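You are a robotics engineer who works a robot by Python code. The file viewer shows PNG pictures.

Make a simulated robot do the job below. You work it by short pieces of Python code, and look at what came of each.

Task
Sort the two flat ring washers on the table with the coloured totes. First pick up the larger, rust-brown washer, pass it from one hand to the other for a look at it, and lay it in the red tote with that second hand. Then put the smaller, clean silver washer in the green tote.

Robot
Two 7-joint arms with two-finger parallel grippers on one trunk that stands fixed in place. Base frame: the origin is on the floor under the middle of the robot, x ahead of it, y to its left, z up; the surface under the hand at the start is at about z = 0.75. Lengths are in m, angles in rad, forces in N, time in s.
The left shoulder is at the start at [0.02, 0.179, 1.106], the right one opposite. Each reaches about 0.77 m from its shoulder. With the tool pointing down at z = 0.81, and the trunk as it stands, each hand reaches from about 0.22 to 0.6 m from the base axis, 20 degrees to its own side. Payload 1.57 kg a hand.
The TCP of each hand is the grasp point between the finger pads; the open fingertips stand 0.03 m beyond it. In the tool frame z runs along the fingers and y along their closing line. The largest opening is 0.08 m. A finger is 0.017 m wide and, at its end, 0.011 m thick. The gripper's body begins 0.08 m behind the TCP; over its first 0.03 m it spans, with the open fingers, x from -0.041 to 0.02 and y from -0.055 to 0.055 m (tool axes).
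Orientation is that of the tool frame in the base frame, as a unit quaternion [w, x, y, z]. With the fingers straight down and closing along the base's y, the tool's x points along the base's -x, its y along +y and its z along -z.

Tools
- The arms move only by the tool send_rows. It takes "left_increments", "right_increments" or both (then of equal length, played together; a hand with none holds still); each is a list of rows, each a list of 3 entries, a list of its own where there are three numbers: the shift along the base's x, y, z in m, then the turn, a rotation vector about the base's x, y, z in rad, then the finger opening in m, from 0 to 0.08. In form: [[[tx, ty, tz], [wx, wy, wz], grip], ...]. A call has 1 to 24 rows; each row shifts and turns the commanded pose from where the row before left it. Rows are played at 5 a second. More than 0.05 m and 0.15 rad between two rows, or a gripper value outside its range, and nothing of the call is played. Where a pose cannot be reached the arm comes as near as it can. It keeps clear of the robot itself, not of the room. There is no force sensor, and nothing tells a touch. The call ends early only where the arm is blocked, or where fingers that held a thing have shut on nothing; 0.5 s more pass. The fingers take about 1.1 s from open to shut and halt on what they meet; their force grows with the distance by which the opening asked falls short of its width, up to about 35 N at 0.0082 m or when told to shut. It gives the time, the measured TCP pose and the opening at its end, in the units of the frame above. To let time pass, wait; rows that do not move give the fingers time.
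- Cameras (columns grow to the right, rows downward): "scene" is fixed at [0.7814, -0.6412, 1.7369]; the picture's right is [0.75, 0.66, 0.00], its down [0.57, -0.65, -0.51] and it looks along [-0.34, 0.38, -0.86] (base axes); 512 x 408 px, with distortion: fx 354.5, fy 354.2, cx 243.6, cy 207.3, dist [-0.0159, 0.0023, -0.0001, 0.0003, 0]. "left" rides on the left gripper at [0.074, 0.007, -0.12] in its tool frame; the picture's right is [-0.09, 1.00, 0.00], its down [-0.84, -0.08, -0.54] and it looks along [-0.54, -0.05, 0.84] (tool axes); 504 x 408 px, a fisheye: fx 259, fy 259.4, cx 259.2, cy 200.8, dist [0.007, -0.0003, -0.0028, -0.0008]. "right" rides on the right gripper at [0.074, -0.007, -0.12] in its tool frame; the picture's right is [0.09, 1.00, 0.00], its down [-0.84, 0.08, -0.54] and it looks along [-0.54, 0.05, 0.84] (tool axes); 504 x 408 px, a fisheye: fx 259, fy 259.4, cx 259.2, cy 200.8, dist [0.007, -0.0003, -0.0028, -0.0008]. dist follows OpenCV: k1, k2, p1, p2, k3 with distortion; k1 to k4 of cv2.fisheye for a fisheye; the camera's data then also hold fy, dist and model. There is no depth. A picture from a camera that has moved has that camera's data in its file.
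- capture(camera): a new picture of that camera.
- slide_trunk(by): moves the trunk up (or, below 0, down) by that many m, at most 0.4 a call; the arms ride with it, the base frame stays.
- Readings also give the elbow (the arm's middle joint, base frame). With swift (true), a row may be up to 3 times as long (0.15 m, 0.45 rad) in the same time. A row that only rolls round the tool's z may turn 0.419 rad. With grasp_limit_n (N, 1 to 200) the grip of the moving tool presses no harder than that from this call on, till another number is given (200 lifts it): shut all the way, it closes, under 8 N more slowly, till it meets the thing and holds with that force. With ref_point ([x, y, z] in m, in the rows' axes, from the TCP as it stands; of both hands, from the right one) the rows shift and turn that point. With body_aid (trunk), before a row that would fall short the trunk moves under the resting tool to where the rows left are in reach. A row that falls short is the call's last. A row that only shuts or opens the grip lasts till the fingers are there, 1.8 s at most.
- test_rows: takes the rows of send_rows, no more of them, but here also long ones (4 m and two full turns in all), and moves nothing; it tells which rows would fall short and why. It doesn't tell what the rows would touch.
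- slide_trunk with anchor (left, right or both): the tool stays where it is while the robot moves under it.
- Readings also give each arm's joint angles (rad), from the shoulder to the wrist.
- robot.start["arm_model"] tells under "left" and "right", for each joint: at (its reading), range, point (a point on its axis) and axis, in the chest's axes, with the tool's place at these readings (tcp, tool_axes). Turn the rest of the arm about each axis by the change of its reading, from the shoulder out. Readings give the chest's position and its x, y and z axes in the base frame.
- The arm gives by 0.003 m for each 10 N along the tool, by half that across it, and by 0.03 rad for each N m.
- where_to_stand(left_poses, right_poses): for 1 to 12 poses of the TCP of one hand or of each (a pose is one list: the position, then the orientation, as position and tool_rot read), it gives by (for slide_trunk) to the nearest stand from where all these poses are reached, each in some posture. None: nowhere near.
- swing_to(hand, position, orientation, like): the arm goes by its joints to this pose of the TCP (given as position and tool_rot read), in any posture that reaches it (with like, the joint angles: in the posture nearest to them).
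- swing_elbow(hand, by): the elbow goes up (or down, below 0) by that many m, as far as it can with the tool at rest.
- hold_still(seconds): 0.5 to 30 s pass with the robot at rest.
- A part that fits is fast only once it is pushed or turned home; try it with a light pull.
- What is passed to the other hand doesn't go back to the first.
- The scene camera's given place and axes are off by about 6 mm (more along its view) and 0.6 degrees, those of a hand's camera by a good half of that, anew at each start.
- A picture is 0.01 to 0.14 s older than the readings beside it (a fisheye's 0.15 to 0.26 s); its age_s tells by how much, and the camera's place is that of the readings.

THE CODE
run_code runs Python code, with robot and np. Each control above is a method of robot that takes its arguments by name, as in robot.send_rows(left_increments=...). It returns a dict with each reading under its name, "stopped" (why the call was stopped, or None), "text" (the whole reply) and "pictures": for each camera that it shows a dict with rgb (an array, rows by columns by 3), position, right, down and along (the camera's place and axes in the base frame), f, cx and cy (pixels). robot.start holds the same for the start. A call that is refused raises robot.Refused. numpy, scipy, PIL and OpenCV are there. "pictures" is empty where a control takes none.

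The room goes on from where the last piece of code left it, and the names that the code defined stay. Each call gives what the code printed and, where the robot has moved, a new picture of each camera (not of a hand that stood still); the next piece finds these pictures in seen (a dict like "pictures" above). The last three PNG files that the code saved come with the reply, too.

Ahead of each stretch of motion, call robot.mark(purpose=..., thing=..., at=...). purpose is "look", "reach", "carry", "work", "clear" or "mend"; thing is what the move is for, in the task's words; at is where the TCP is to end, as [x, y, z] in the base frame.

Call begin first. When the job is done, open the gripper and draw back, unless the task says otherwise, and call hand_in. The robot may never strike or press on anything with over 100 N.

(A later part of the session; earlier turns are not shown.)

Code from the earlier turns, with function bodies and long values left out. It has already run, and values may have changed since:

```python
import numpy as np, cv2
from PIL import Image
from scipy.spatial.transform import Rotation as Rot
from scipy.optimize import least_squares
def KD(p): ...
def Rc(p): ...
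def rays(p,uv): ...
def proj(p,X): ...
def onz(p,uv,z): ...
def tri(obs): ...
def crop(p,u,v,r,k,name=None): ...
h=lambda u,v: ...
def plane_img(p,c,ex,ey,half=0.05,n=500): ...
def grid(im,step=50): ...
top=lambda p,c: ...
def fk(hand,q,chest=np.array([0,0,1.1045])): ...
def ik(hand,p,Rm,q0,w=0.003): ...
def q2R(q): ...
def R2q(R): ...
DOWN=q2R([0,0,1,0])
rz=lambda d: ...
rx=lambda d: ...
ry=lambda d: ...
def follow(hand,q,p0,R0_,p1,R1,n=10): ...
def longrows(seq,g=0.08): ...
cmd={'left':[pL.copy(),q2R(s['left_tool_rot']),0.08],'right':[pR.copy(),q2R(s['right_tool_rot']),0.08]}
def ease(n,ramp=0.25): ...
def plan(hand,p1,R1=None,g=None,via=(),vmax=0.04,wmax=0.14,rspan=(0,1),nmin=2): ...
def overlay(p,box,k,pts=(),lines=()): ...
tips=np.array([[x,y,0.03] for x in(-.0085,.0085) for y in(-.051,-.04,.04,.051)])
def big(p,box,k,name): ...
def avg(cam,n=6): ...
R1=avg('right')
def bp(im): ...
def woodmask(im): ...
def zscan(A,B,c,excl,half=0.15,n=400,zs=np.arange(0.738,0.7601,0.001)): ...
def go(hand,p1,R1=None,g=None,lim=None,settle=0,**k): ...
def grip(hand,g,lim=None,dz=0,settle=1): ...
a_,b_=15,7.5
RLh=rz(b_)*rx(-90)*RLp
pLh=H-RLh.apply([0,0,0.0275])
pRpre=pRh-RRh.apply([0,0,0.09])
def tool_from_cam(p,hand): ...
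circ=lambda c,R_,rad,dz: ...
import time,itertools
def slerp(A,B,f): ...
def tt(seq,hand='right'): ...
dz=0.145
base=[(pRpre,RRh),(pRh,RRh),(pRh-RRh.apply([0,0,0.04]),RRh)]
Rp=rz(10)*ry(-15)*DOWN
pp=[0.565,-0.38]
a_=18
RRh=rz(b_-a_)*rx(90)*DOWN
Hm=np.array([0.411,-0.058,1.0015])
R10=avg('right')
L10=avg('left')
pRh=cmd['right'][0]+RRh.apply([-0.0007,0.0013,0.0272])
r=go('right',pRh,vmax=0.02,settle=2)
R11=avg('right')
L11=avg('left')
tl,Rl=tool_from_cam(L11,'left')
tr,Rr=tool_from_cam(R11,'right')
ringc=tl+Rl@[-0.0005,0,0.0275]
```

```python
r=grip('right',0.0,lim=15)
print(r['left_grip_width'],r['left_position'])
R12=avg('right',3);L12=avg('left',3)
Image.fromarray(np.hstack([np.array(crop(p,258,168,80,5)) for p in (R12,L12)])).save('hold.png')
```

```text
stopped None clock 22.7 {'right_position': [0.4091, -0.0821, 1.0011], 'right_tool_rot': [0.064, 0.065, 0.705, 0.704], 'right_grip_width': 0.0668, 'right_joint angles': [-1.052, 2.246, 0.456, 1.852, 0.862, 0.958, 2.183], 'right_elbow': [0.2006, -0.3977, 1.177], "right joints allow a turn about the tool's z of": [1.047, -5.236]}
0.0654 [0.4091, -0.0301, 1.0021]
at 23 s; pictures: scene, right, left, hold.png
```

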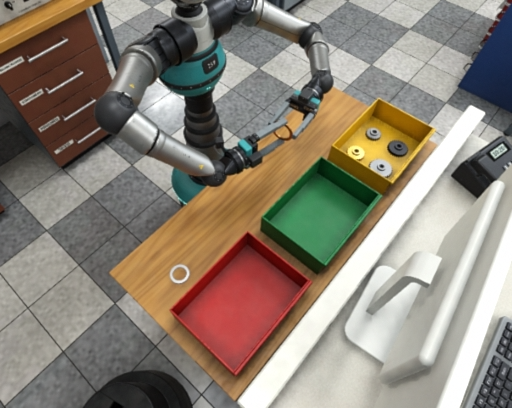

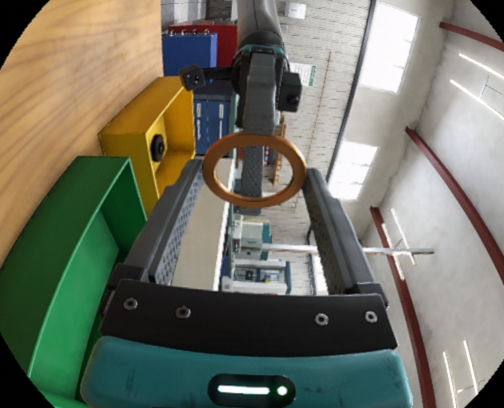

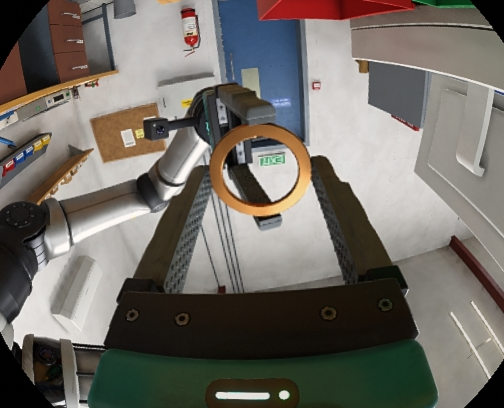

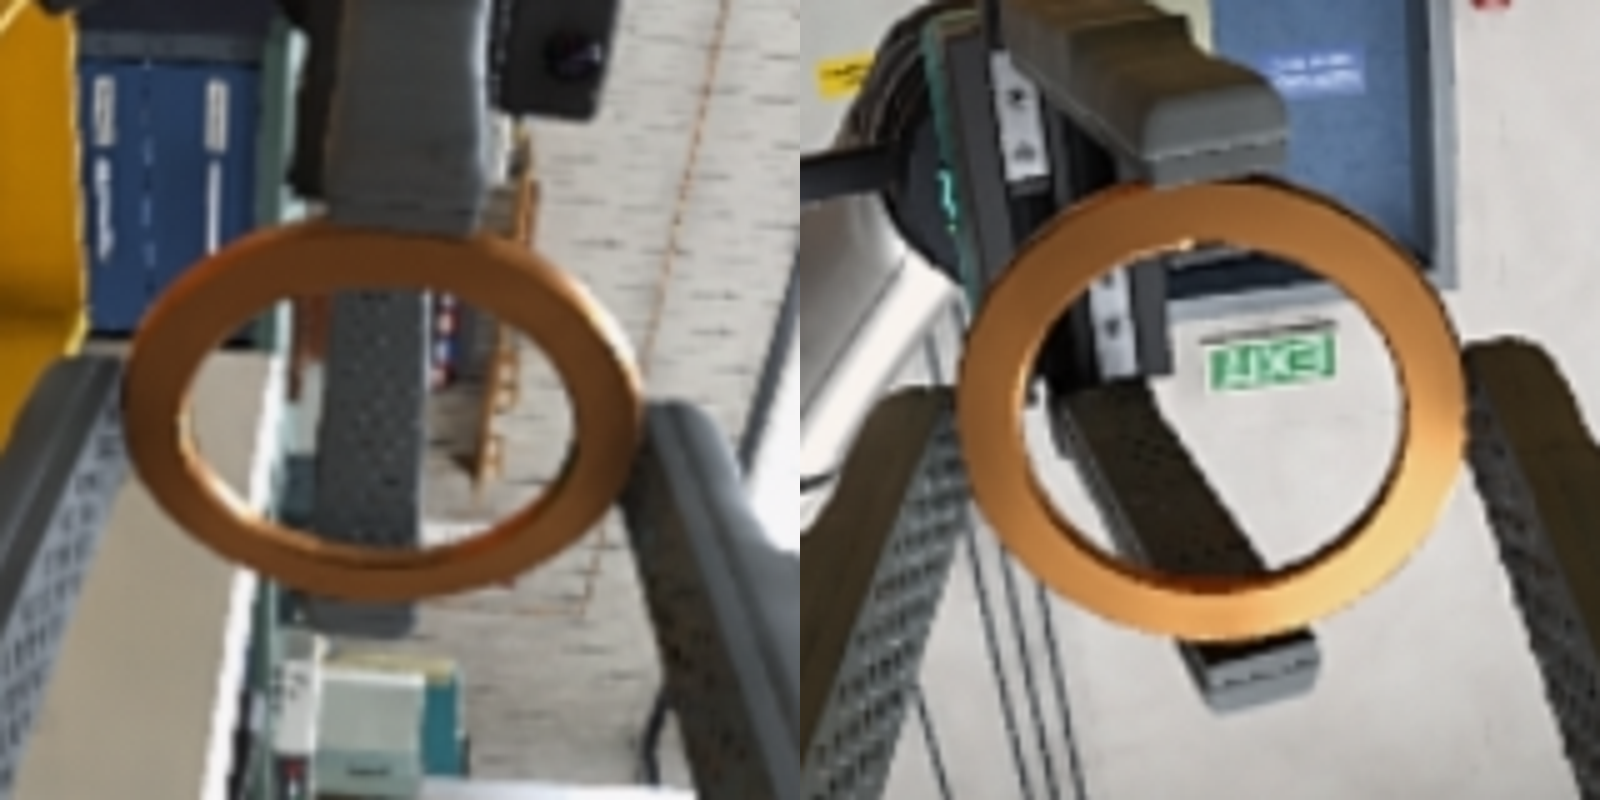

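```python
r=robot.hold_still(seconds=0.5);print(r['text'])
R13=avg('right',4);L13=avg('left',4)
Image.fromarray(np.hstack([np.array(crop(p,258,170,66,6)) for p in (R13,L13)])).save('hold.png')
```

```text
clock: 23.2
left_position: [0.4091, -0.0301, 1.0021]
left_tool_rot: [0.53, 0.465, 0.533, -0.467]
left_grip_width: 0.0654
left_joint angles: [0.871, 0.815, -1.021, 1.888, 2.47, -0.545, -1.297]
left_elbow: [0.1943, 0.3719, 0.9772]
right_position: [0.4091, -0.0821, 1.0012]
right_tool_rot: [0.064, 0.065, 0.705, 0.704]
right_grip_width: 0.0668
right_joint angles: [-1.051, 2.246, 0.456, 1.852, 0.862, 0.956, 2.183]
right_elbow: [0.2006, -0.3977, 1.177]
trunk travel left (down, up): [-0.159, 0.411]
chest position: [0.0, 0.0005, 1.1051]
chest axes: [[1.0, 0.0, 0.0], [0.0, 1.0, 0.0], [0.0, 0.0, 1.0]]
at 23 s; pictures: scene, left, hold.png
```

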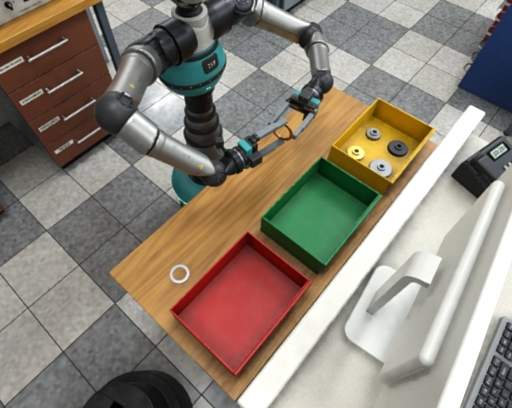

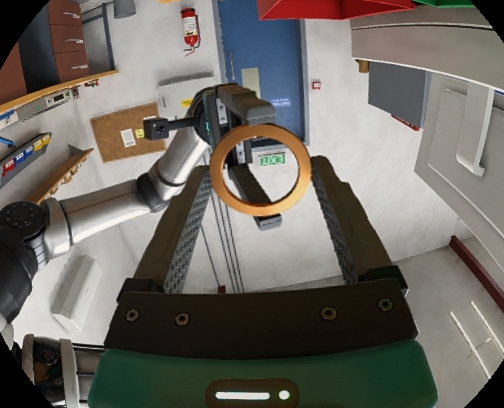

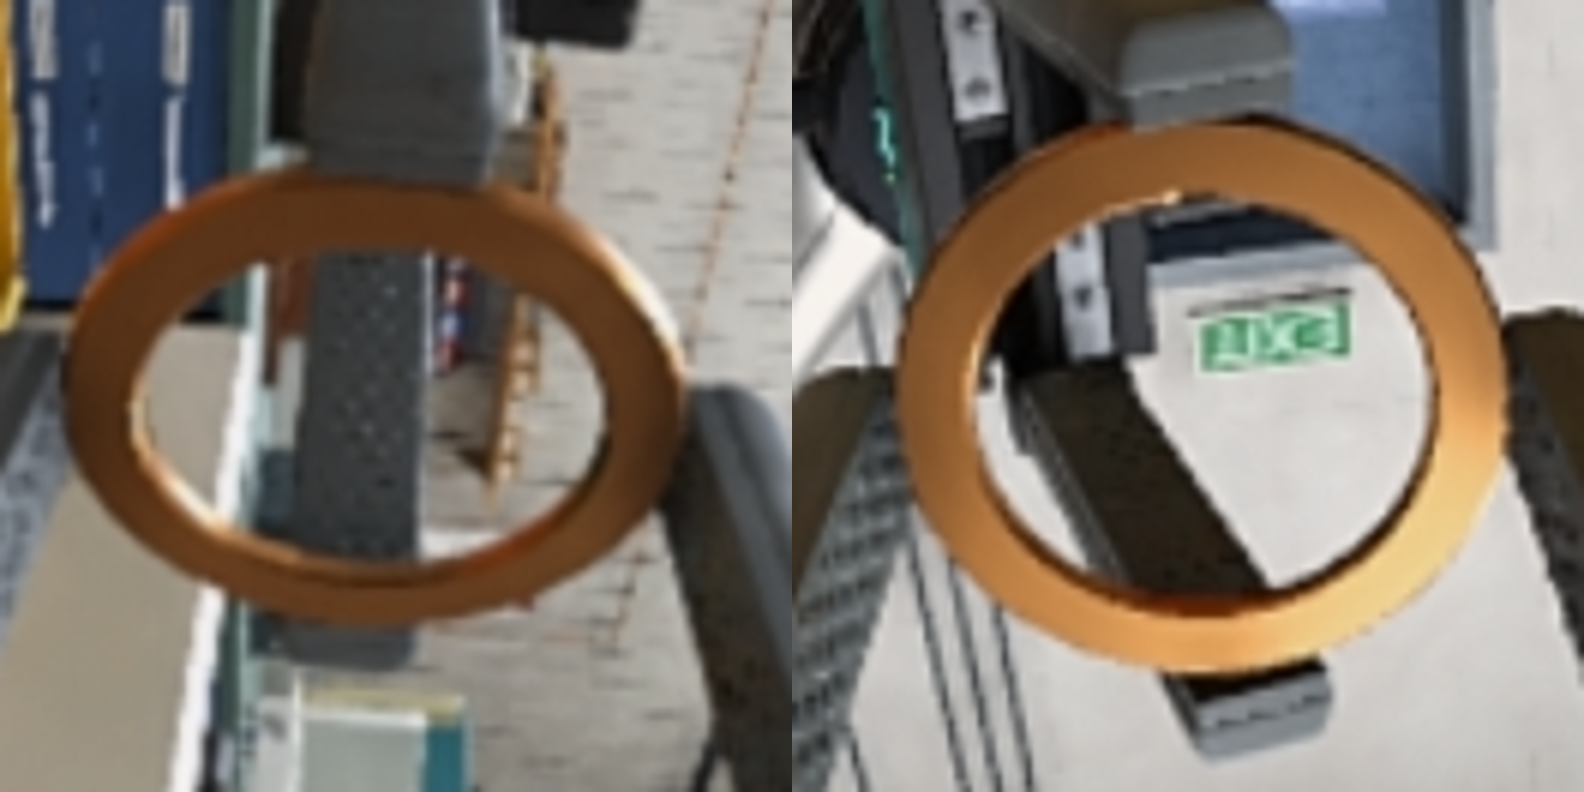

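```python
pLc=np.array([0.38,0.09,1.13])
robot.mark(purpose='clear',thing='rust-brown washer',at=pLc.tolist())
r=grip('left',0.08,settle=0);print(r['right_grip_width'])
if r['right_grip_width']>0.06 and r['left_grip_width']>0.075:
    r=go('left',pLc,via=[pLh-RLh.apply([0,0,0.09])])
    print(r['right_grip_width'],r['right_position'])
R14=avg('right',4)
Image.fromarray(np.hstack([np.array(crop(p,258,170,66,6)) for p in (R13,R14)])).save('hold.png')
```

```text
stopped None clock 23.8 {'left_position': [0.4076, -0.031, 1.0001], 'left_tool_rot': [0.53, 0.466, 0.532, -0.468], 'left_grip_width': 0.0796, 'left_joint angles': [0.866, 0.813, -1.021, 1.887, 2.471, -0.545, -1.3], 'left_elbow': [0.1937, 0.3744, 0.9745], "left joints allow a turn about the tool's z of": [2.094, -4.538]}
0.0668
8 rows; stopped: None clock 25.9
{'left_position': [0.3794, 0.0915, 1.1303], 'left_tool_rot': [0.531, 0.465, 0.533, -0.467], 'left_grip_width': 0.0796, 'left_joint angles': [0.801, 1.086, -0.51, 1.984, 2.536, -0.862, -0.965], 'left_elbow': [0.1415, 0.4298, 1.0216], "left joints allow a turn about the tool's z of": [2.443, -4.189]}
0.0668 [0.4091, -0.0821, 1.0014]
at 26 s; pictures: scene, left, hold.png
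```

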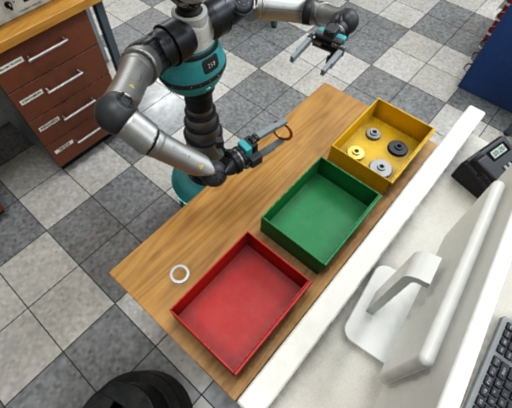

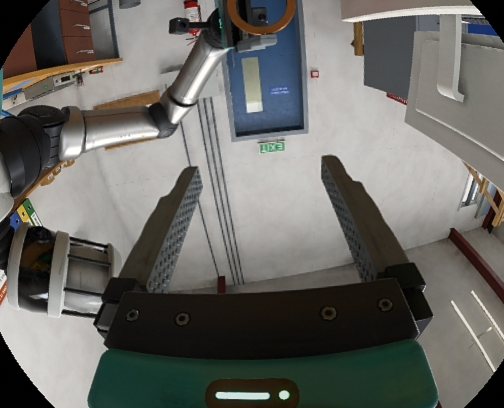

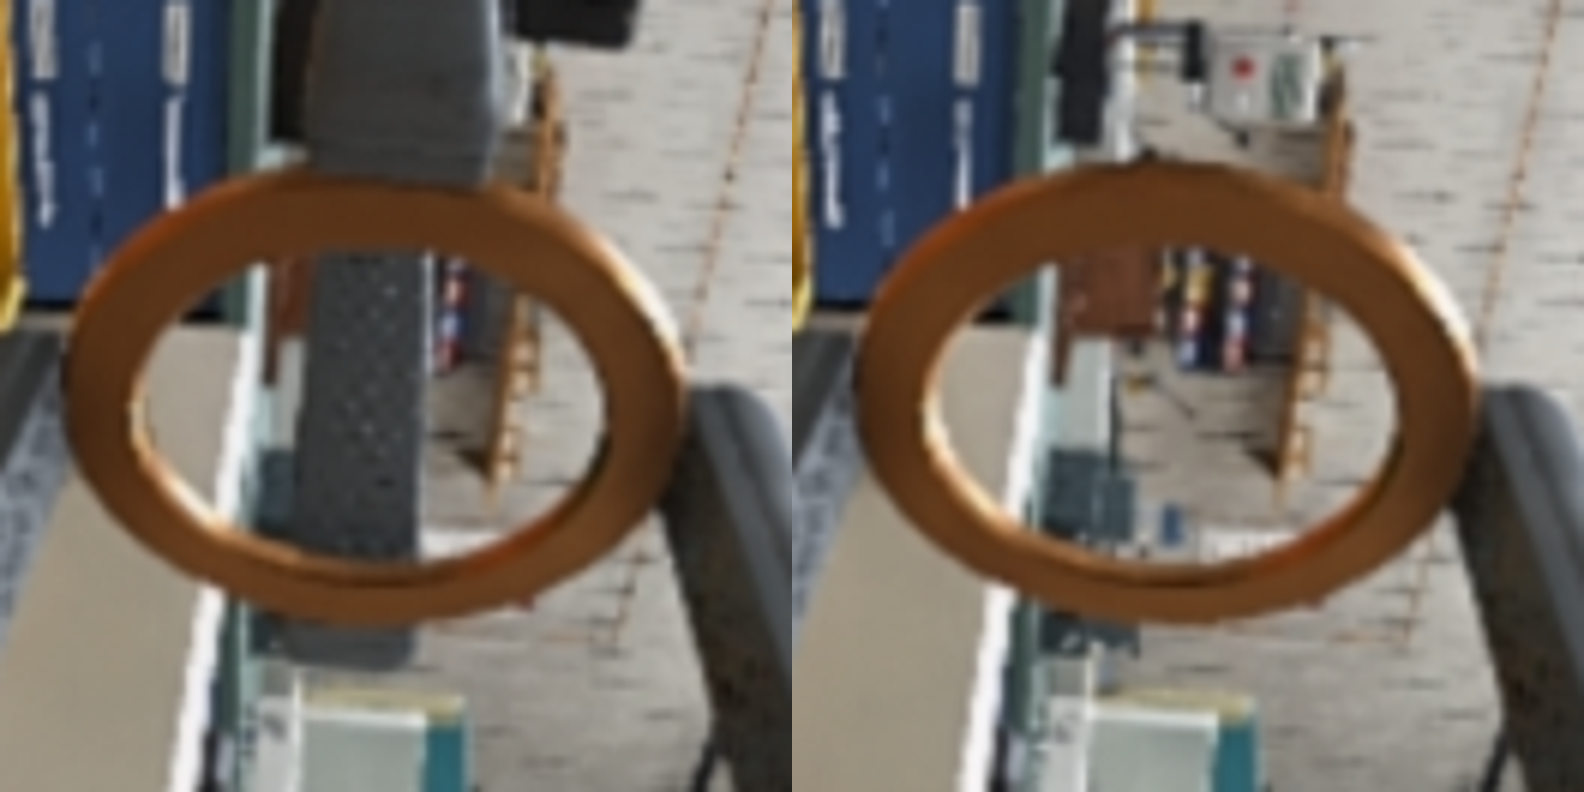

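```python
Rp=rz(10)*ry(-18)*DOWN
pRed=np.array([0.568,-0.375,0.96])
print(tt([(cmd['right'][0],cmd['right'][1]),(pRed,Rp),(pRed-[0,0,0.035],Rp),(pRed+[-0.01,0,0.07],Rp)]))
robot.mark(purpose='carry',thing='rust-brown washer',at=[0.568,-0.375,0.787])
r=go('right',pRed,Rp,via=[[0.49,-0.26,1.0]],wmax=0.125,settle=1)
print(r['trunk travel left (down, up)'],r['chest position'],r['left_position'],r['left_elbow'])
R15=avg('right',4);S15=avg('scene',4)
big(R15,(0,0,504,408),3,'R15.png')
```

```text
every row is in reach
17 rows; stopped: None clock 29.5
{'right_position': [0.5687, -0.3749, 0.9577], 'right_tool_rot': [0.158, -0.085, 0.984, 0.014], 'right_grip_width': 0.0668, 'right_joint angles': [-1.019, 2.557, 0.325, 0.897, -0.49, 0.981, 2.779], 'right_elbow': [0.2451, -0.3322, 1.2133], "right joints allow a turn about the tool's z of": [0.175, -5.934]}
[-0.159, 0.411] [0.0, 0.0005, 1.1051] [0.3796, 0.0915, 1.1301] [0.1415, 0.4298, 1.0216]
at 30 s; pictures: scene, right, left, R15.png
```

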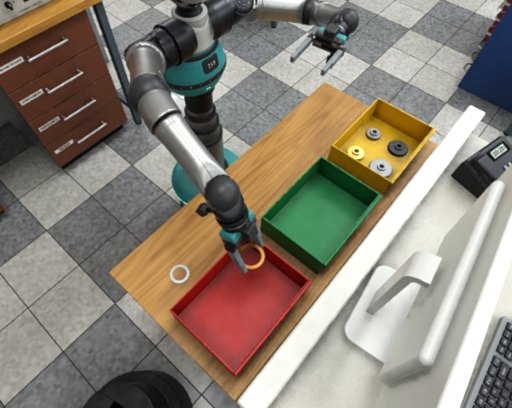

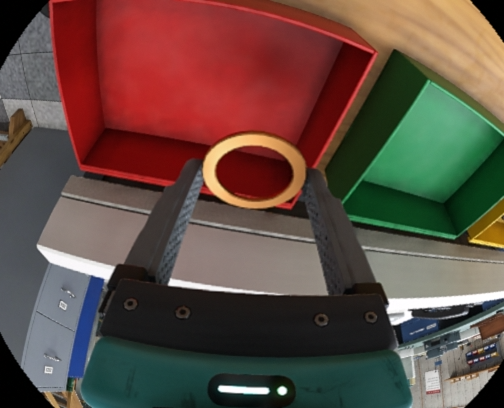

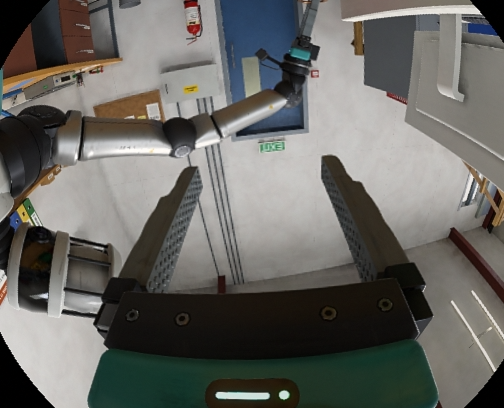

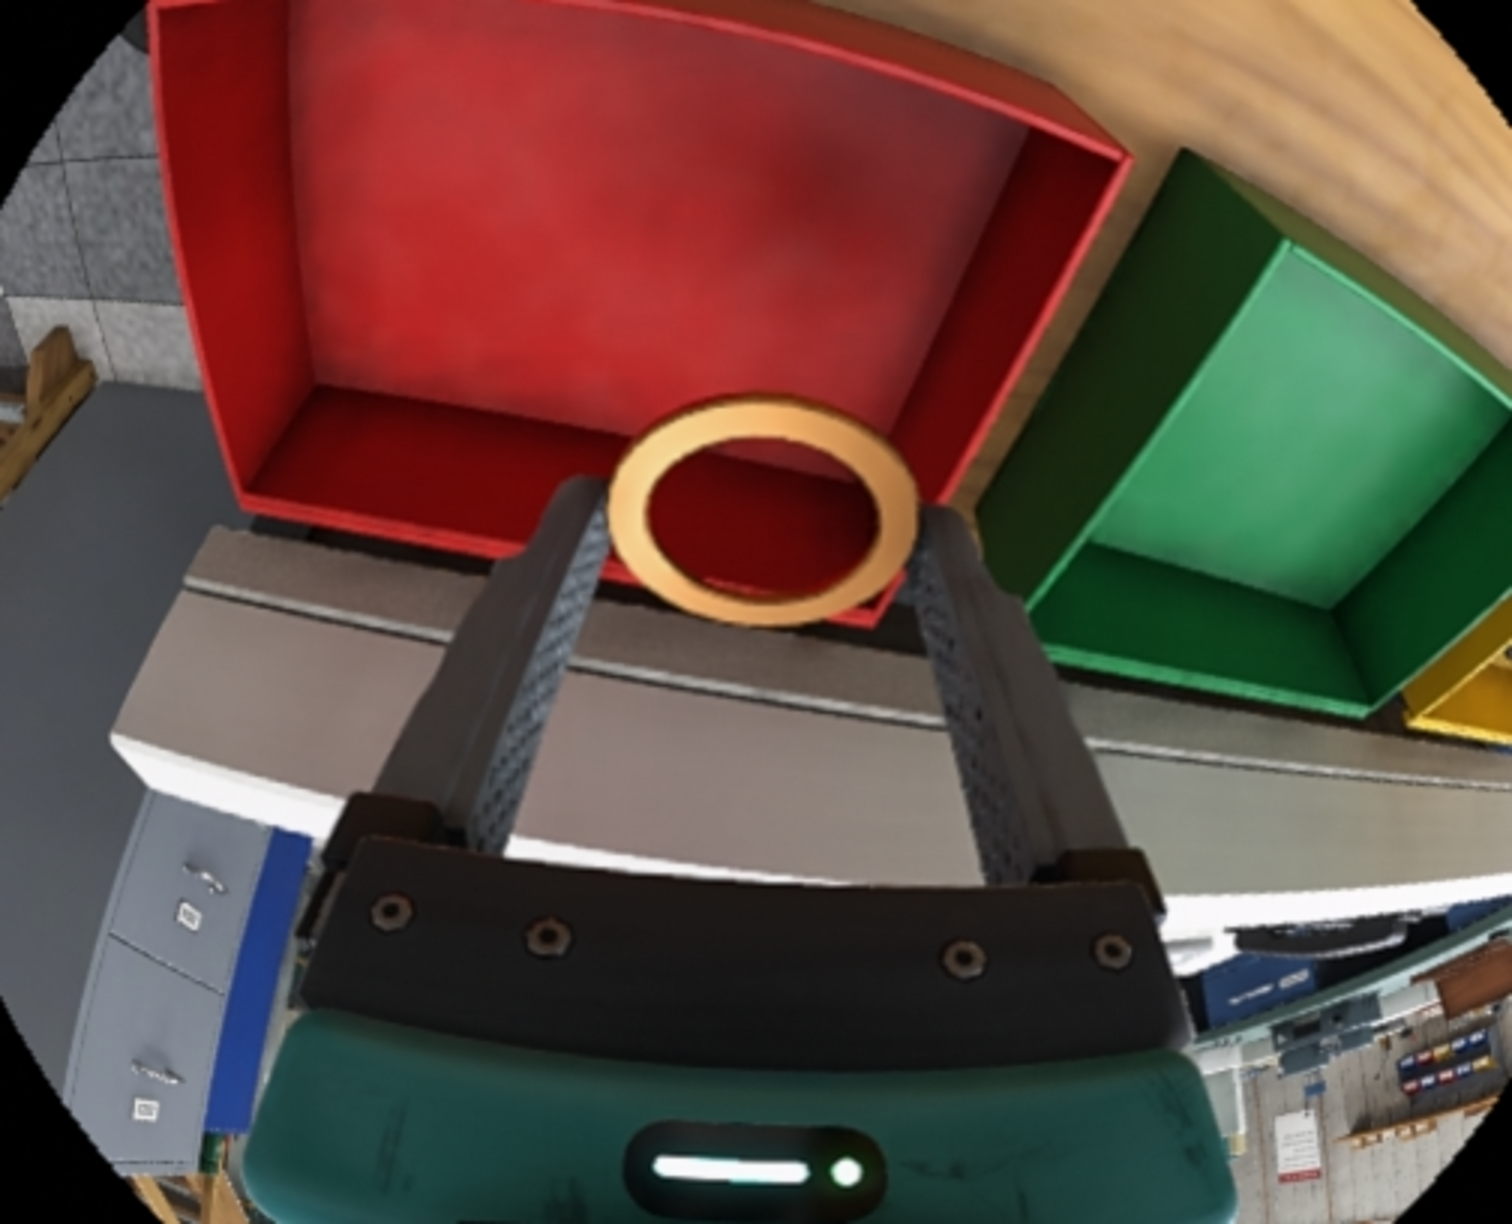

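```python
t3=lambda u,v:((u+.5)/3-.5,(v+.5)/3-.5)
print('bottom',onz(R15,[t3(1052,87),t3(1184,146)],0.747))
for z in (0.83,0.835,0.84): print('rim',z,onz(R15,[t3(1134,155),t3(1120,161),t3(1286,238),t3(247,493),t3(159,11),t3(149,4)],z)[:,:2].ravel())
for z in (0.747,0.752,0.757): print('floor',z,onz(R15,[t3(316,385),t3(1028,130),t3(890,440),t3(289,20),t3(300,260)],z)[:,:2].ravel())
print('tips xy',(Rp.apply(tips)+pRed)[:,:2].min(0),(Rp.apply(tips)+pRed)[:,:2].max(0),'lowest below TCP',Rp.apply(tips)[:,2].min())
r=robot.slide_trunk(by=-0.145);print(r['stopped'],r['text'])
for hnd in cmd: cmd[hnd][0]=cmd[hnd][0]+[0,0,-0.145]
```

```text
bottom [[ 0.498  -0.2944  0.747 ]
 [ 0.4967 -0.2326  0.747 ]]
rim 0.83 [ 0.4971 -0.292   0.5007 -0.2951  0.4975 -0.2287  0.7196 -0.5926  0.5026
 -0.5944  0.4996 -0.5989]
rim 0.835 [ 0.4963 -0.2945  0.4999 -0.2976  0.4967 -0.2326  0.7137 -0.5882  0.5017
 -0.59    0.4987 -0.5944]
rim 0.84 [ 0.4955 -0.297   0.499  -0.3     0.496  -0.2365  0.7079 -0.5838  0.5008
 -0.5856  0.4979 -0.5899]
floor 0.747 [ 0.7202 -0.5949  0.5184 -0.2961  0.6854 -0.2942  0.5272 -0.5946  0.6445
 -0.5945]
floor 0.752 [ 0.716  -0.5917  0.5175 -0.2978  0.6817 -0.296   0.5261 -0.5914  0.6415
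 -0.5913]
floor 0.757 [ 0.7117 -0.5885  0.5166 -0.2996  0.678  -0.2977  0.5251 -0.5882  0.6385
 -0.5881]
tips xy [ 0.5603 -0.425 ] [ 0.5939 -0.3218] lowest below TCP -0.03115833994104166
None clock: 31.8
left_position: [0.3796, 0.0909, 0.9856]
left_tool_rot: [0.531, 0.465, 0.533, -0.467]
left_grip_width: 0.0796
left_joint angles: [0.803, 1.084, -0.511, 1.983, 2.534, -0.862, -0.963]
left_elbow: [0.1456, 0.43, 0.8741]
right_position: [0.5694, -0.3752, 0.8152]
right_tool_rot: [0.158, -0.085, 0.984, 0.014]
right_grip_width: 0.0668
right_joint angles: [-1.018, 2.559, 0.319, 0.894, -0.482, 0.983, 2.773]
right_elbow: [0.2467, -0.3338, 1.0692]
trunk travel left (down, up): [-0.014, 0.556]
chest position: [0.0012, -0.0007, 0.9599]
chest axes: [[1.0, 0.0, -0.0001], [0.0, 1.0, 0.0], [0.0001, 0.0, 1.0]]
at 32 s; pictures: scene, right, left
```

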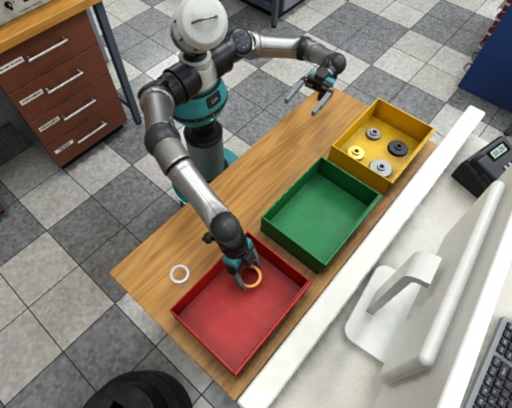

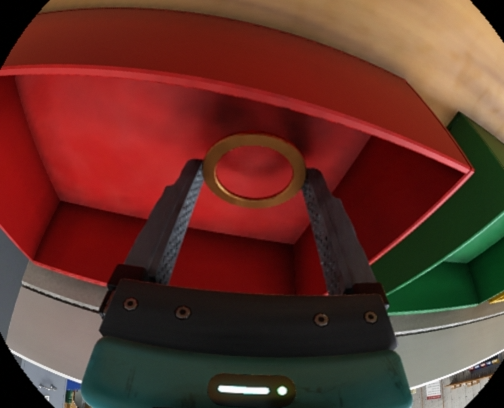

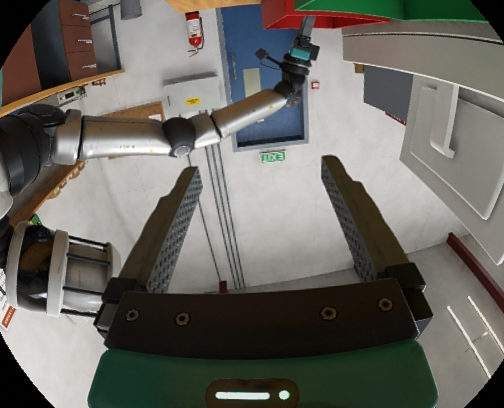

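```python
R16=avg('right',3)
r=go('right',[0.568,-0.375,0.7855],vmax=0.015,settle=2)
R17=avg('right',4);print(tool_from_cam(R16,'right')[0],tool_from_cam(R17,'right')[0])
Image.fromarray(np.hstack([np.array(crop(p,256,170,66,4)) for p in (R15,R16,R17)])).save('hold.png')
```

```text
6 rows; stopped: None clock 33.0
{'right_position': [0.57, -0.374, 0.7868], 'right_tool_rot': [0.16, -0.083, 0.984, 0.013], 'right_grip_width': 0.0668, 'right_joint angles': [-1.058, 2.552, 0.314, 0.925, -0.478, 0.909, 2.772], 'right_elbow': [0.2496, -0.3344, 1.0578], "right joints allow a turn about the tool's z of": [0.175, -5.934]}
[ 0.5682 -0.3757  0.8151] [ 0.5665 -0.3749  0.7873]
at 33 s; pictures: scene, right, left, hold.png
```

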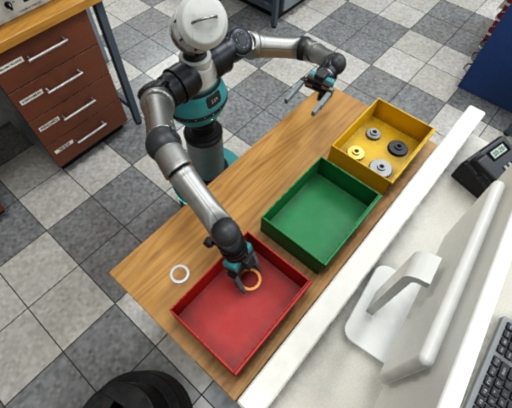

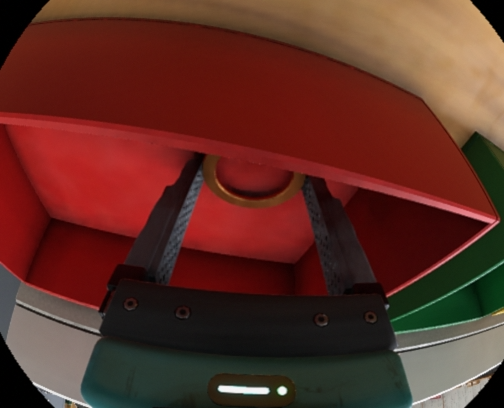

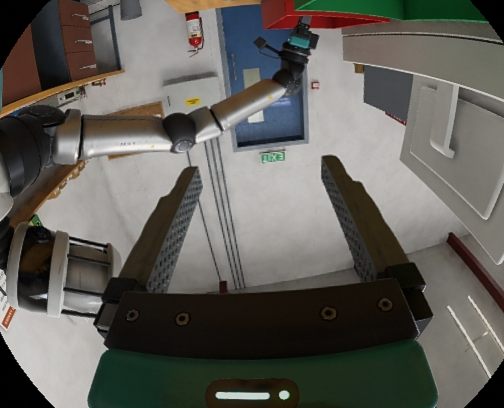

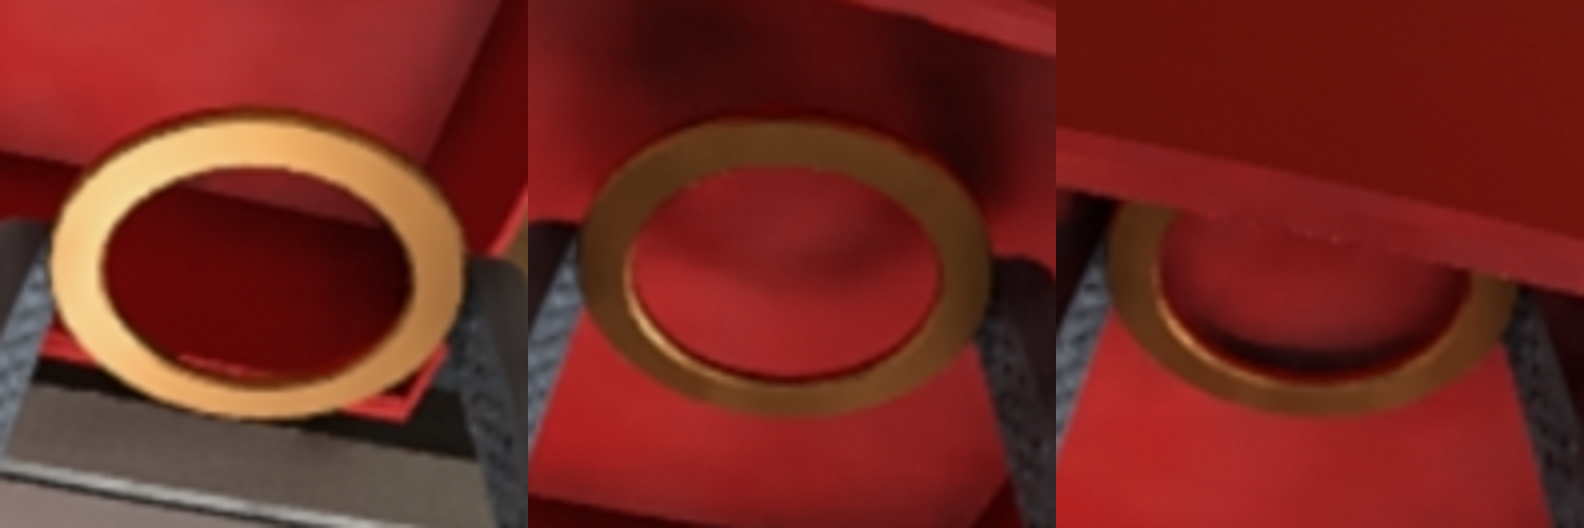

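```python
def boxpts(lo,hi,st=0.004):
    g=[np.linspace(a,b,max(2,int(np.ceil((b-a)/st))+1)) for a,b in zip(lo,hi)];return np.stack(np.meshgrid(*g),-1).reshape(-1,3)
def handpts(w):
    f=np.vstack([boxpts([-.0085,w/2,-.005],[.0085,w/2+.011,.03]),boxpts([-.0105,w/2,-.08],[.0105,w/2+.015,-.005])])
    cam=boxpts([-.016,-.016,-.028],[.016,.016,0.002],.008)@Rc(dict(right=[0.0916,0.9958,0],down=[-0.8363,0.0769,-0.5428],along=[-0.5405,0.0497,0.8399])).T+[.074,-.007,-.12]
    return np.vstack([f,f*[1,-1,1],boxpts([-.041,-.055,-.11],[.02,.055,-.08],.006),cam])
def walls(x0,x1,y0,y1,z=0.837,t=0.0035):
    return [([x0,y0,.75],[x0+t,y1,z]),([x1-t,y0,.75],[x1,y1,z]),([x0,y0,.75],[x1,y0+t,z]),([x0,y1-t,.75],[x1,y1,z])]
WL=walls(.495,.715,-.592,-.293)+walls(.495,.715,-.232,.067)
def clear(p,R_,w,extra=None):
    X=handpts(w) if extra is None else np.vstack([handpts(w),extra]);X=R_.apply(X)+p
    return min(np.linalg.norm(np.maximum(0,np.maximum(np.array(lo)-X,X-np.array(hi))),axis=1).min() for lo,hi in WL)
def pathclear(hand,rows,w,extra=None):
    p,R_,_=cmd[hand];out=[]
    for t,rv,g in rows:
        for k in range(2): p=p+np.array(t)/2;R_=Rot.from_rotvec(np.array(rv)/2)*R_;out.append(clear(p,R_,w,extra))
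    return np.round(out,3)
Rs=rz(25)*ry(-15)*DOWN
ws=np.array([0.4095,-0.4945,0.752])
pS=ws-Rs.apply([0.003,0,0.029]);print(pS,Rs.apply(tips)[:,2].min())
pSpre=pS+[0,0,0.035]
outvia=[[0.566,-0.375,0.93],[0.53,-0.40,0.95],[0.40,-0.498,0.94]]
rows,_,PP=plan('right',pSpre,Rs,0.08,via=outvia,rspan=(0.25,0.95));print(len(rows),PP[:,2].max(),pathclear('right',rows,0.08),robot.test_rows(right_increments=rows)['text'])
b0=[(cmd['right'][0],Rp),([0.555,-0.385,0.89],Rp),(pS+[0,0,0.11],Rs),(pS,Rs),(pS+[0,0,0.03],Rs)]
for yaw,tilt,pg in itertools.product((38,45),(22,25),([0.562,-0.167],[0.567,-0.162])):
    Rg=rz(yaw)*ry(-tilt)*DOWN
    print(yaw,tilt,pg,round(clear(np.array(pg+[0.786]),Rg,0.064),4),tt(b0+[([0.49,-0.26,0.90],Rg),([pg[0]-0.008,pg[1]-0.006,0.88],Rg),(pg+[0.83],Rg),(pg+[0.786],Rg)]))
```

```text
[ 0.4053 -0.4964  0.7808] -0.031177736672043477
12 0.9239720602220841 [0.023 0.023 0.023 0.023 0.025 0.029 0.034 0.044 0.047 0.051 0.051 0.056
 0.054 0.053 0.049 0.046 0.041 0.043 0.046 0.052 0.053 0.054 0.054 0.054] every row is in reach
38 22 [0.562, -0.167] 0.0047 every row is in reach
38 22 [0.567, -0.162] 0.0096 : row 8 (row 8: joint 1, 2 at its end ; short by 0.021 m and 0.0 rad; another posture of the arm reac
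38 25 [0.562, -0.167] 0.0029 every row is in reach
38 25 [0.567, -0.162] 0.0074 every row is in reach
45 22 [0.562, -0.167] 0.0055 every row is in reach
45 22 [0.567, -0.162] 0.0104 : row 8 (row 8: joint 1, 2 at its end ; short by 0.033 m and 0.0 rad; another posture of the arm reac
45 25 [0.562, -0.167] 0.0035 every row is in reach
45 25 [0.567, -0.162] 0.0078 every row is in reach
at 33 s; pictures: scene
```

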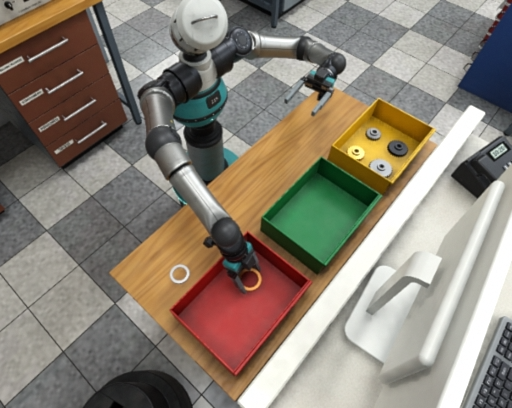

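```python
robot.mark(purpose='clear',thing='rust-brown washer',at=cmd['right'][0].tolist())
r=grip('right',0.08,settle=0)
robot.mark(purpose='reach',thing='silver washer',at=pS.tolist())
r=go('right',pSpre,Rs,0.08,via=outvia,rspan=(0.25,0.95),vmax=0.033,settle=2)
R18=avg('right',4);S18=avg('scene',4);print(tool_from_cam(R18,'right')[0],pSpre)
ex_=rz(25).apply([0,1,0]);ey_=rz(25).apply([1,0,0])
Image.fromarray(grid(plane_img(R18,[0.4095,-0.4945,0.752],ex_,ey_,n=1000),100)).save('rect.png')
big(S18,(100,70,450,390),3,'S.png')
```

```text
stopped None clock 33.6 {'right_position': [0.5681, -0.3746, 0.7866], 'right_tool_rot': [0.159, -0.086, 0.983, 0.014], 'right_grip_width': 0.0798, 'right_joint angles': [-1.058, 2.552, 0.314, 0.925, -0.476, 0.909, 2.768], 'right_elbow': [0.2496, -0.3344, 1.0578], "right joints allow a turn about the tool's z of": [0.175, -5.934]}
16 rows; stopped: None clock 36.9
{'right_position': [0.4076, -0.497, 0.8143], 'right_tool_rot': [0.128, -0.213, 0.968, 0.026], 'right_grip_width': 0.0799, 'right_joint angles': [-0.456, 2.091, 0.016, 1.283, -0.778, 1.086, 2.386], 'right_elbow': [0.1084, -0.4315, 1.0796], "right joints allow a turn about the tool's z of": [1.222, -5.585]}
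[ 0.4061 -0.4969  0.8152] [ 0.4053 -0.4964  0.8158]
at 37 s; pictures: scene, right, rect.png, S.png
```

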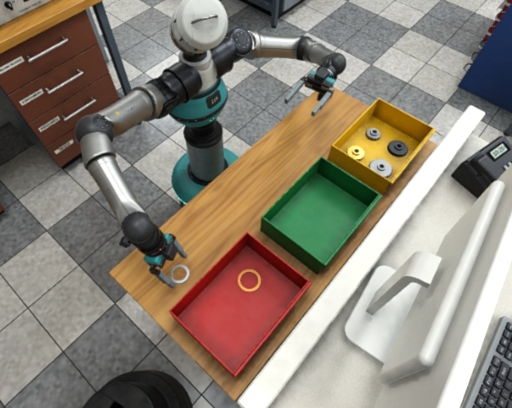

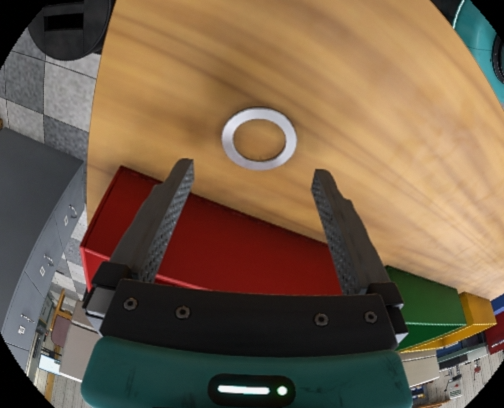

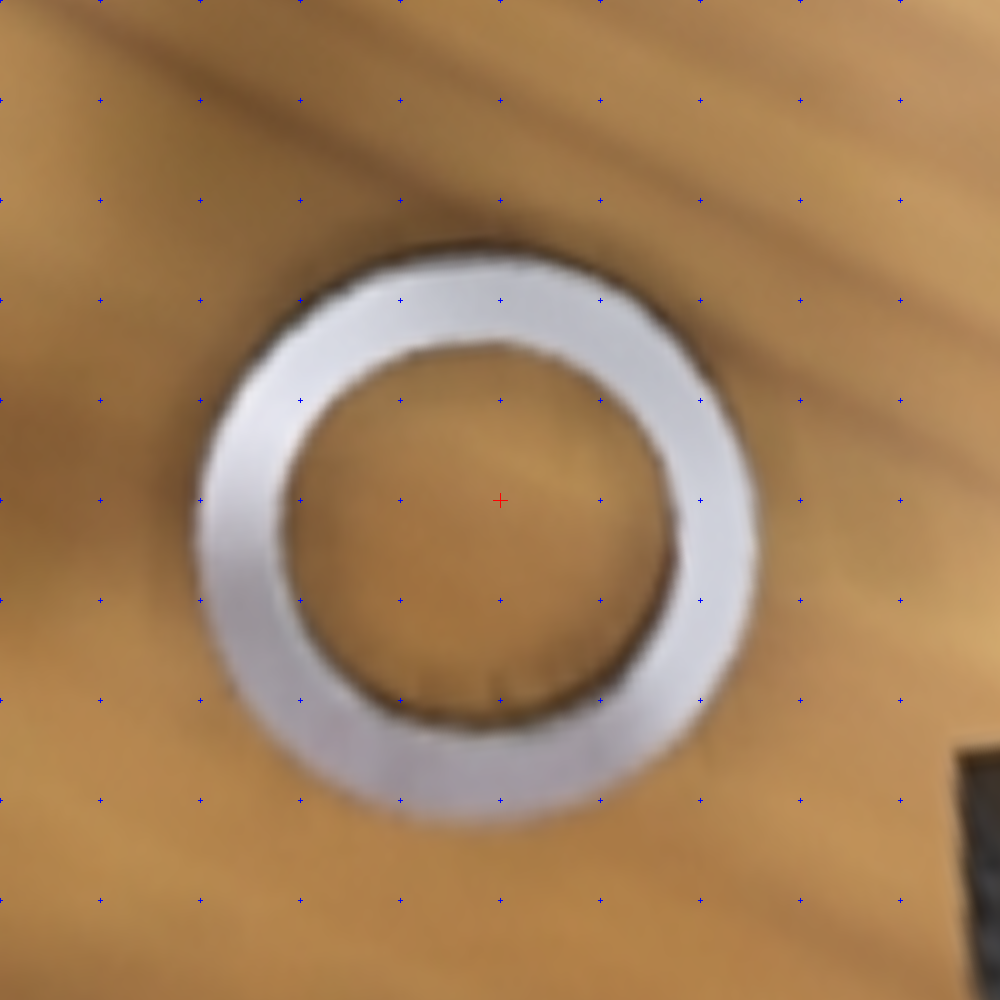

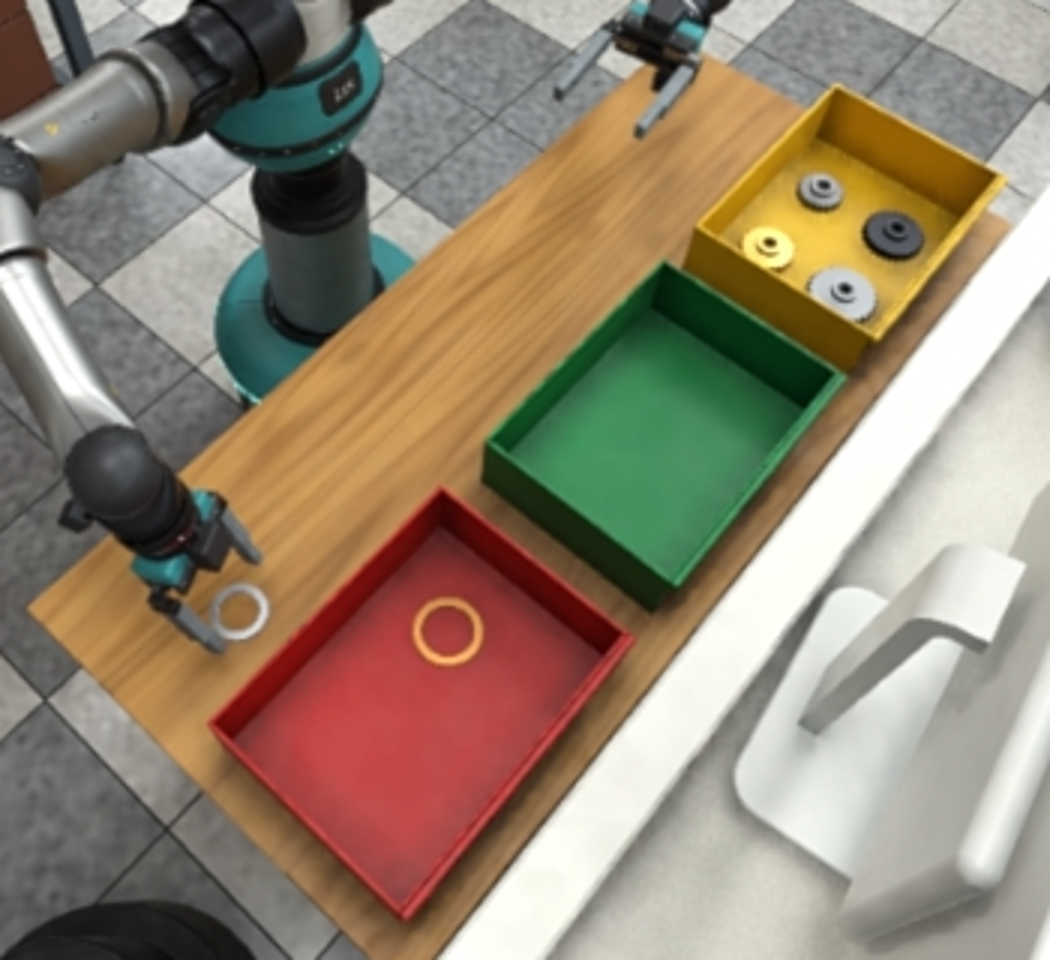

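```python
def fixR(p):
    q=dict(p);q['position']=p['position']+0.0038*p['right']-0.0005*p['down']-0.0035*p['along'];return q
ws=np.array([0.4095,-0.4945,0.752])+0.0016*ey_+0.0013*ex_
Rs=rz(25)*ry(-10)*DOWN
pS=ws-Rs.apply([0.002,0,0.029]);pS[2]=0.7815;print(pS)
robot.mark(purpose='reach',thing='silver washer',at=pS.tolist())
r=go('right',pS,Rs,vmax=0.018,settle=2)
R19=fixR(avg('right',4));tr,Rr=tool_from_cam(seen['right'],'right')
Image.fromarray(grid(plane_img(R19,[ws[0],ws[1],0.753],ex_,ey_,n=1000),100)).save('rect.png')
big(R19,(160,100,350,230),7,'R19.png')
```

```text
[ 0.4076 -0.4939  0.7815]
6 rows; stopped: None clock 38.2
{'right_position': [0.4087, -0.4943, 0.7812], 'right_tool_rot': [0.086, -0.214, 0.973, 0.02], 'right_grip_width': 0.0798, 'right_joint angles': [-0.621, 2.136, 0.058, 1.251, -0.757, 1.051, 2.395], 'right_elbow': [0.1338, -0.4232, 1.0709], "right joints allow a turn about the tool's z of": [1.047, -5.585]}
at 38 s; pictures: scene, right, rect.png, R19.png
```

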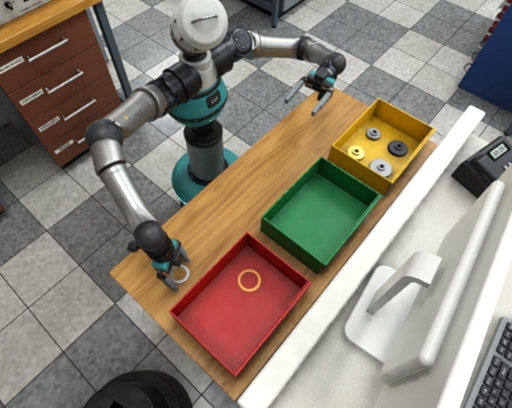

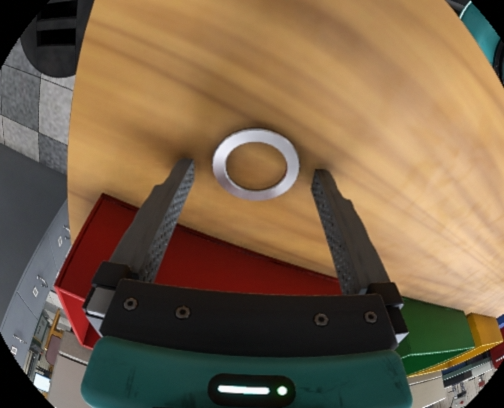

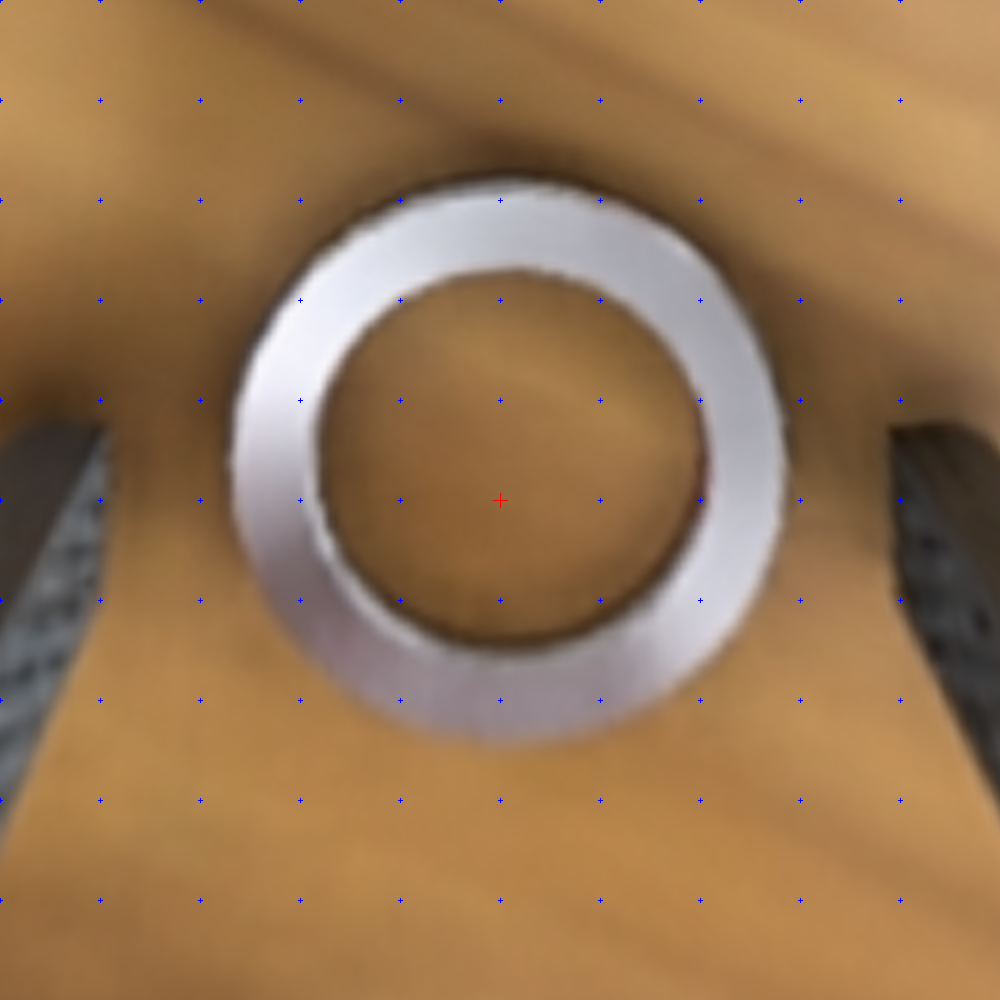

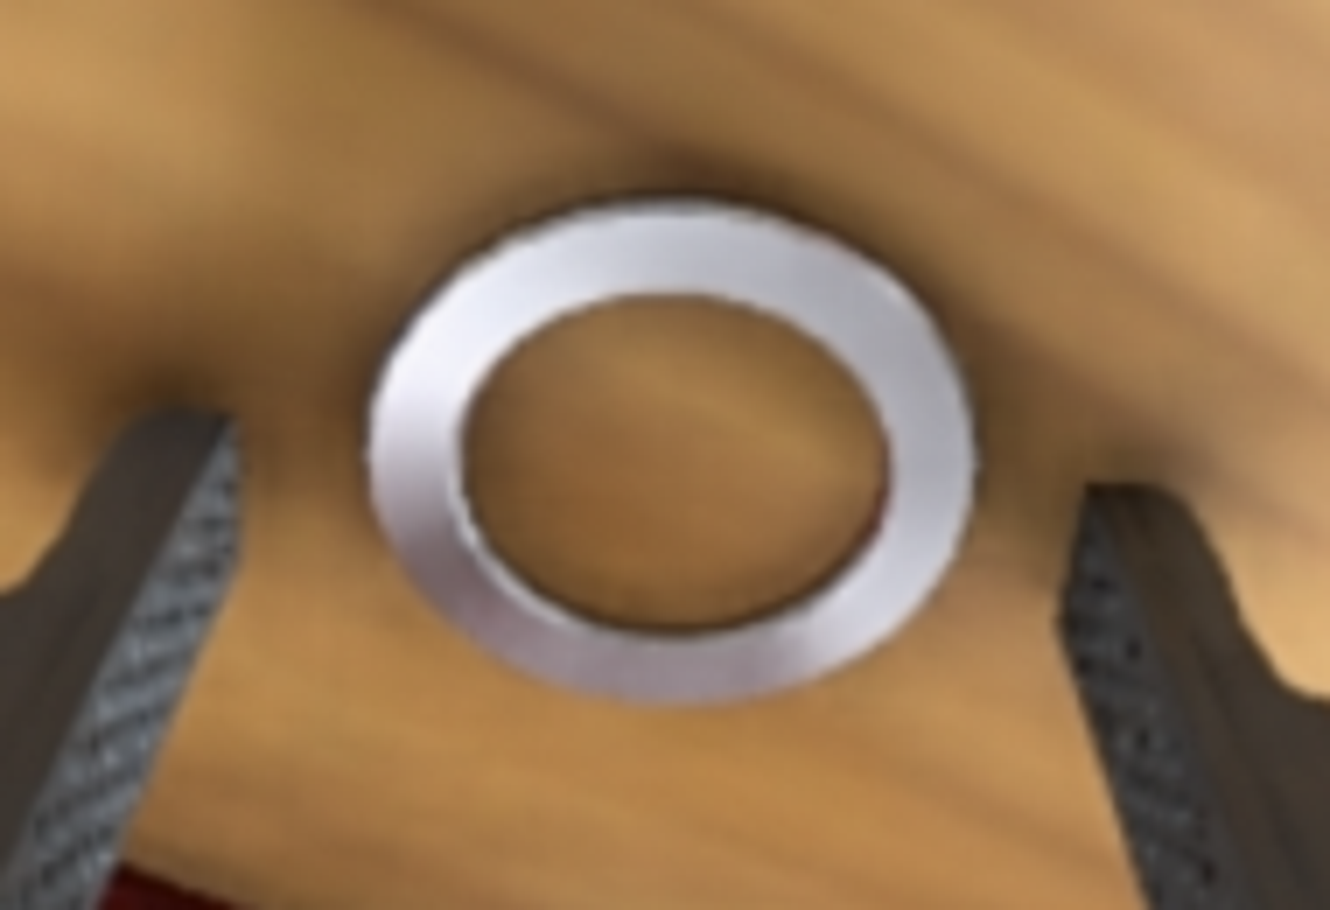

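```python
def ringfit(p,z,c):
    im=plane_img(p,[c[0],c[1],z],ex_,ey_,n=500).astype(np.float32)
    b=im[...,2]/im.sum(2);m=(b>0.285)&(im.sum(2)>250)
    n,lab,st,ce=cv2.connectedComponentsWithStats(m.astype(np.uint8));i=1+np.argmax(st[1:,4]);yy,xx=np.nonzero(lab==i)
    f=least_squares(lambda a:np.hypot(xx-a[0],yy-a[1])-a[2],[250,250,120]).x
    return np.array([(f[0]-249.5)/5,(f[1]-249.5)/5,f[2]/5])
for z in (0.748,0.753,0.758): print(z,ringfit(fixR(R18),z,ws),ringfit(R19,z,ws),ringfit(fixR(R1),z,ws))
print(zscan(fixR(R18),R19,[0.37,-0.48],[ws[:2]]),zscan(fixR(R1),R19,[0.37,-0.48],[ws[:2]]))
print(tr,Rot.from_matrix(Rr@Rs.as_matrix().T).as_rotvec())
```

```text
0.748 [ 0.2406  2.9278 25.0954] [ 1.2309 -0.4071 24.7292] [-1.6989 -0.8425 24.676 ]
0.753 [ 0.089  -0.5267 24.3397] [ 1.0732 -3.9762 23.8449] [ 0.4373 -1.959  24.4296]
0.758 [-0.0619 -3.9754 23.5797] [ 0.9168 -7.5444 22.9561] [ 2.568  -3.0673 24.1902]
(np.float64(0.76), np.float64(0.435), np.int64(53165)) (np.float64(0.745), np.float64(0.838), np.int64(52958))
[ 0.4061 -0.4969  0.8152] [ 0.0341 -0.0803 -0.0033]
at 38 s; pictures: none, as the robot has not moved
```

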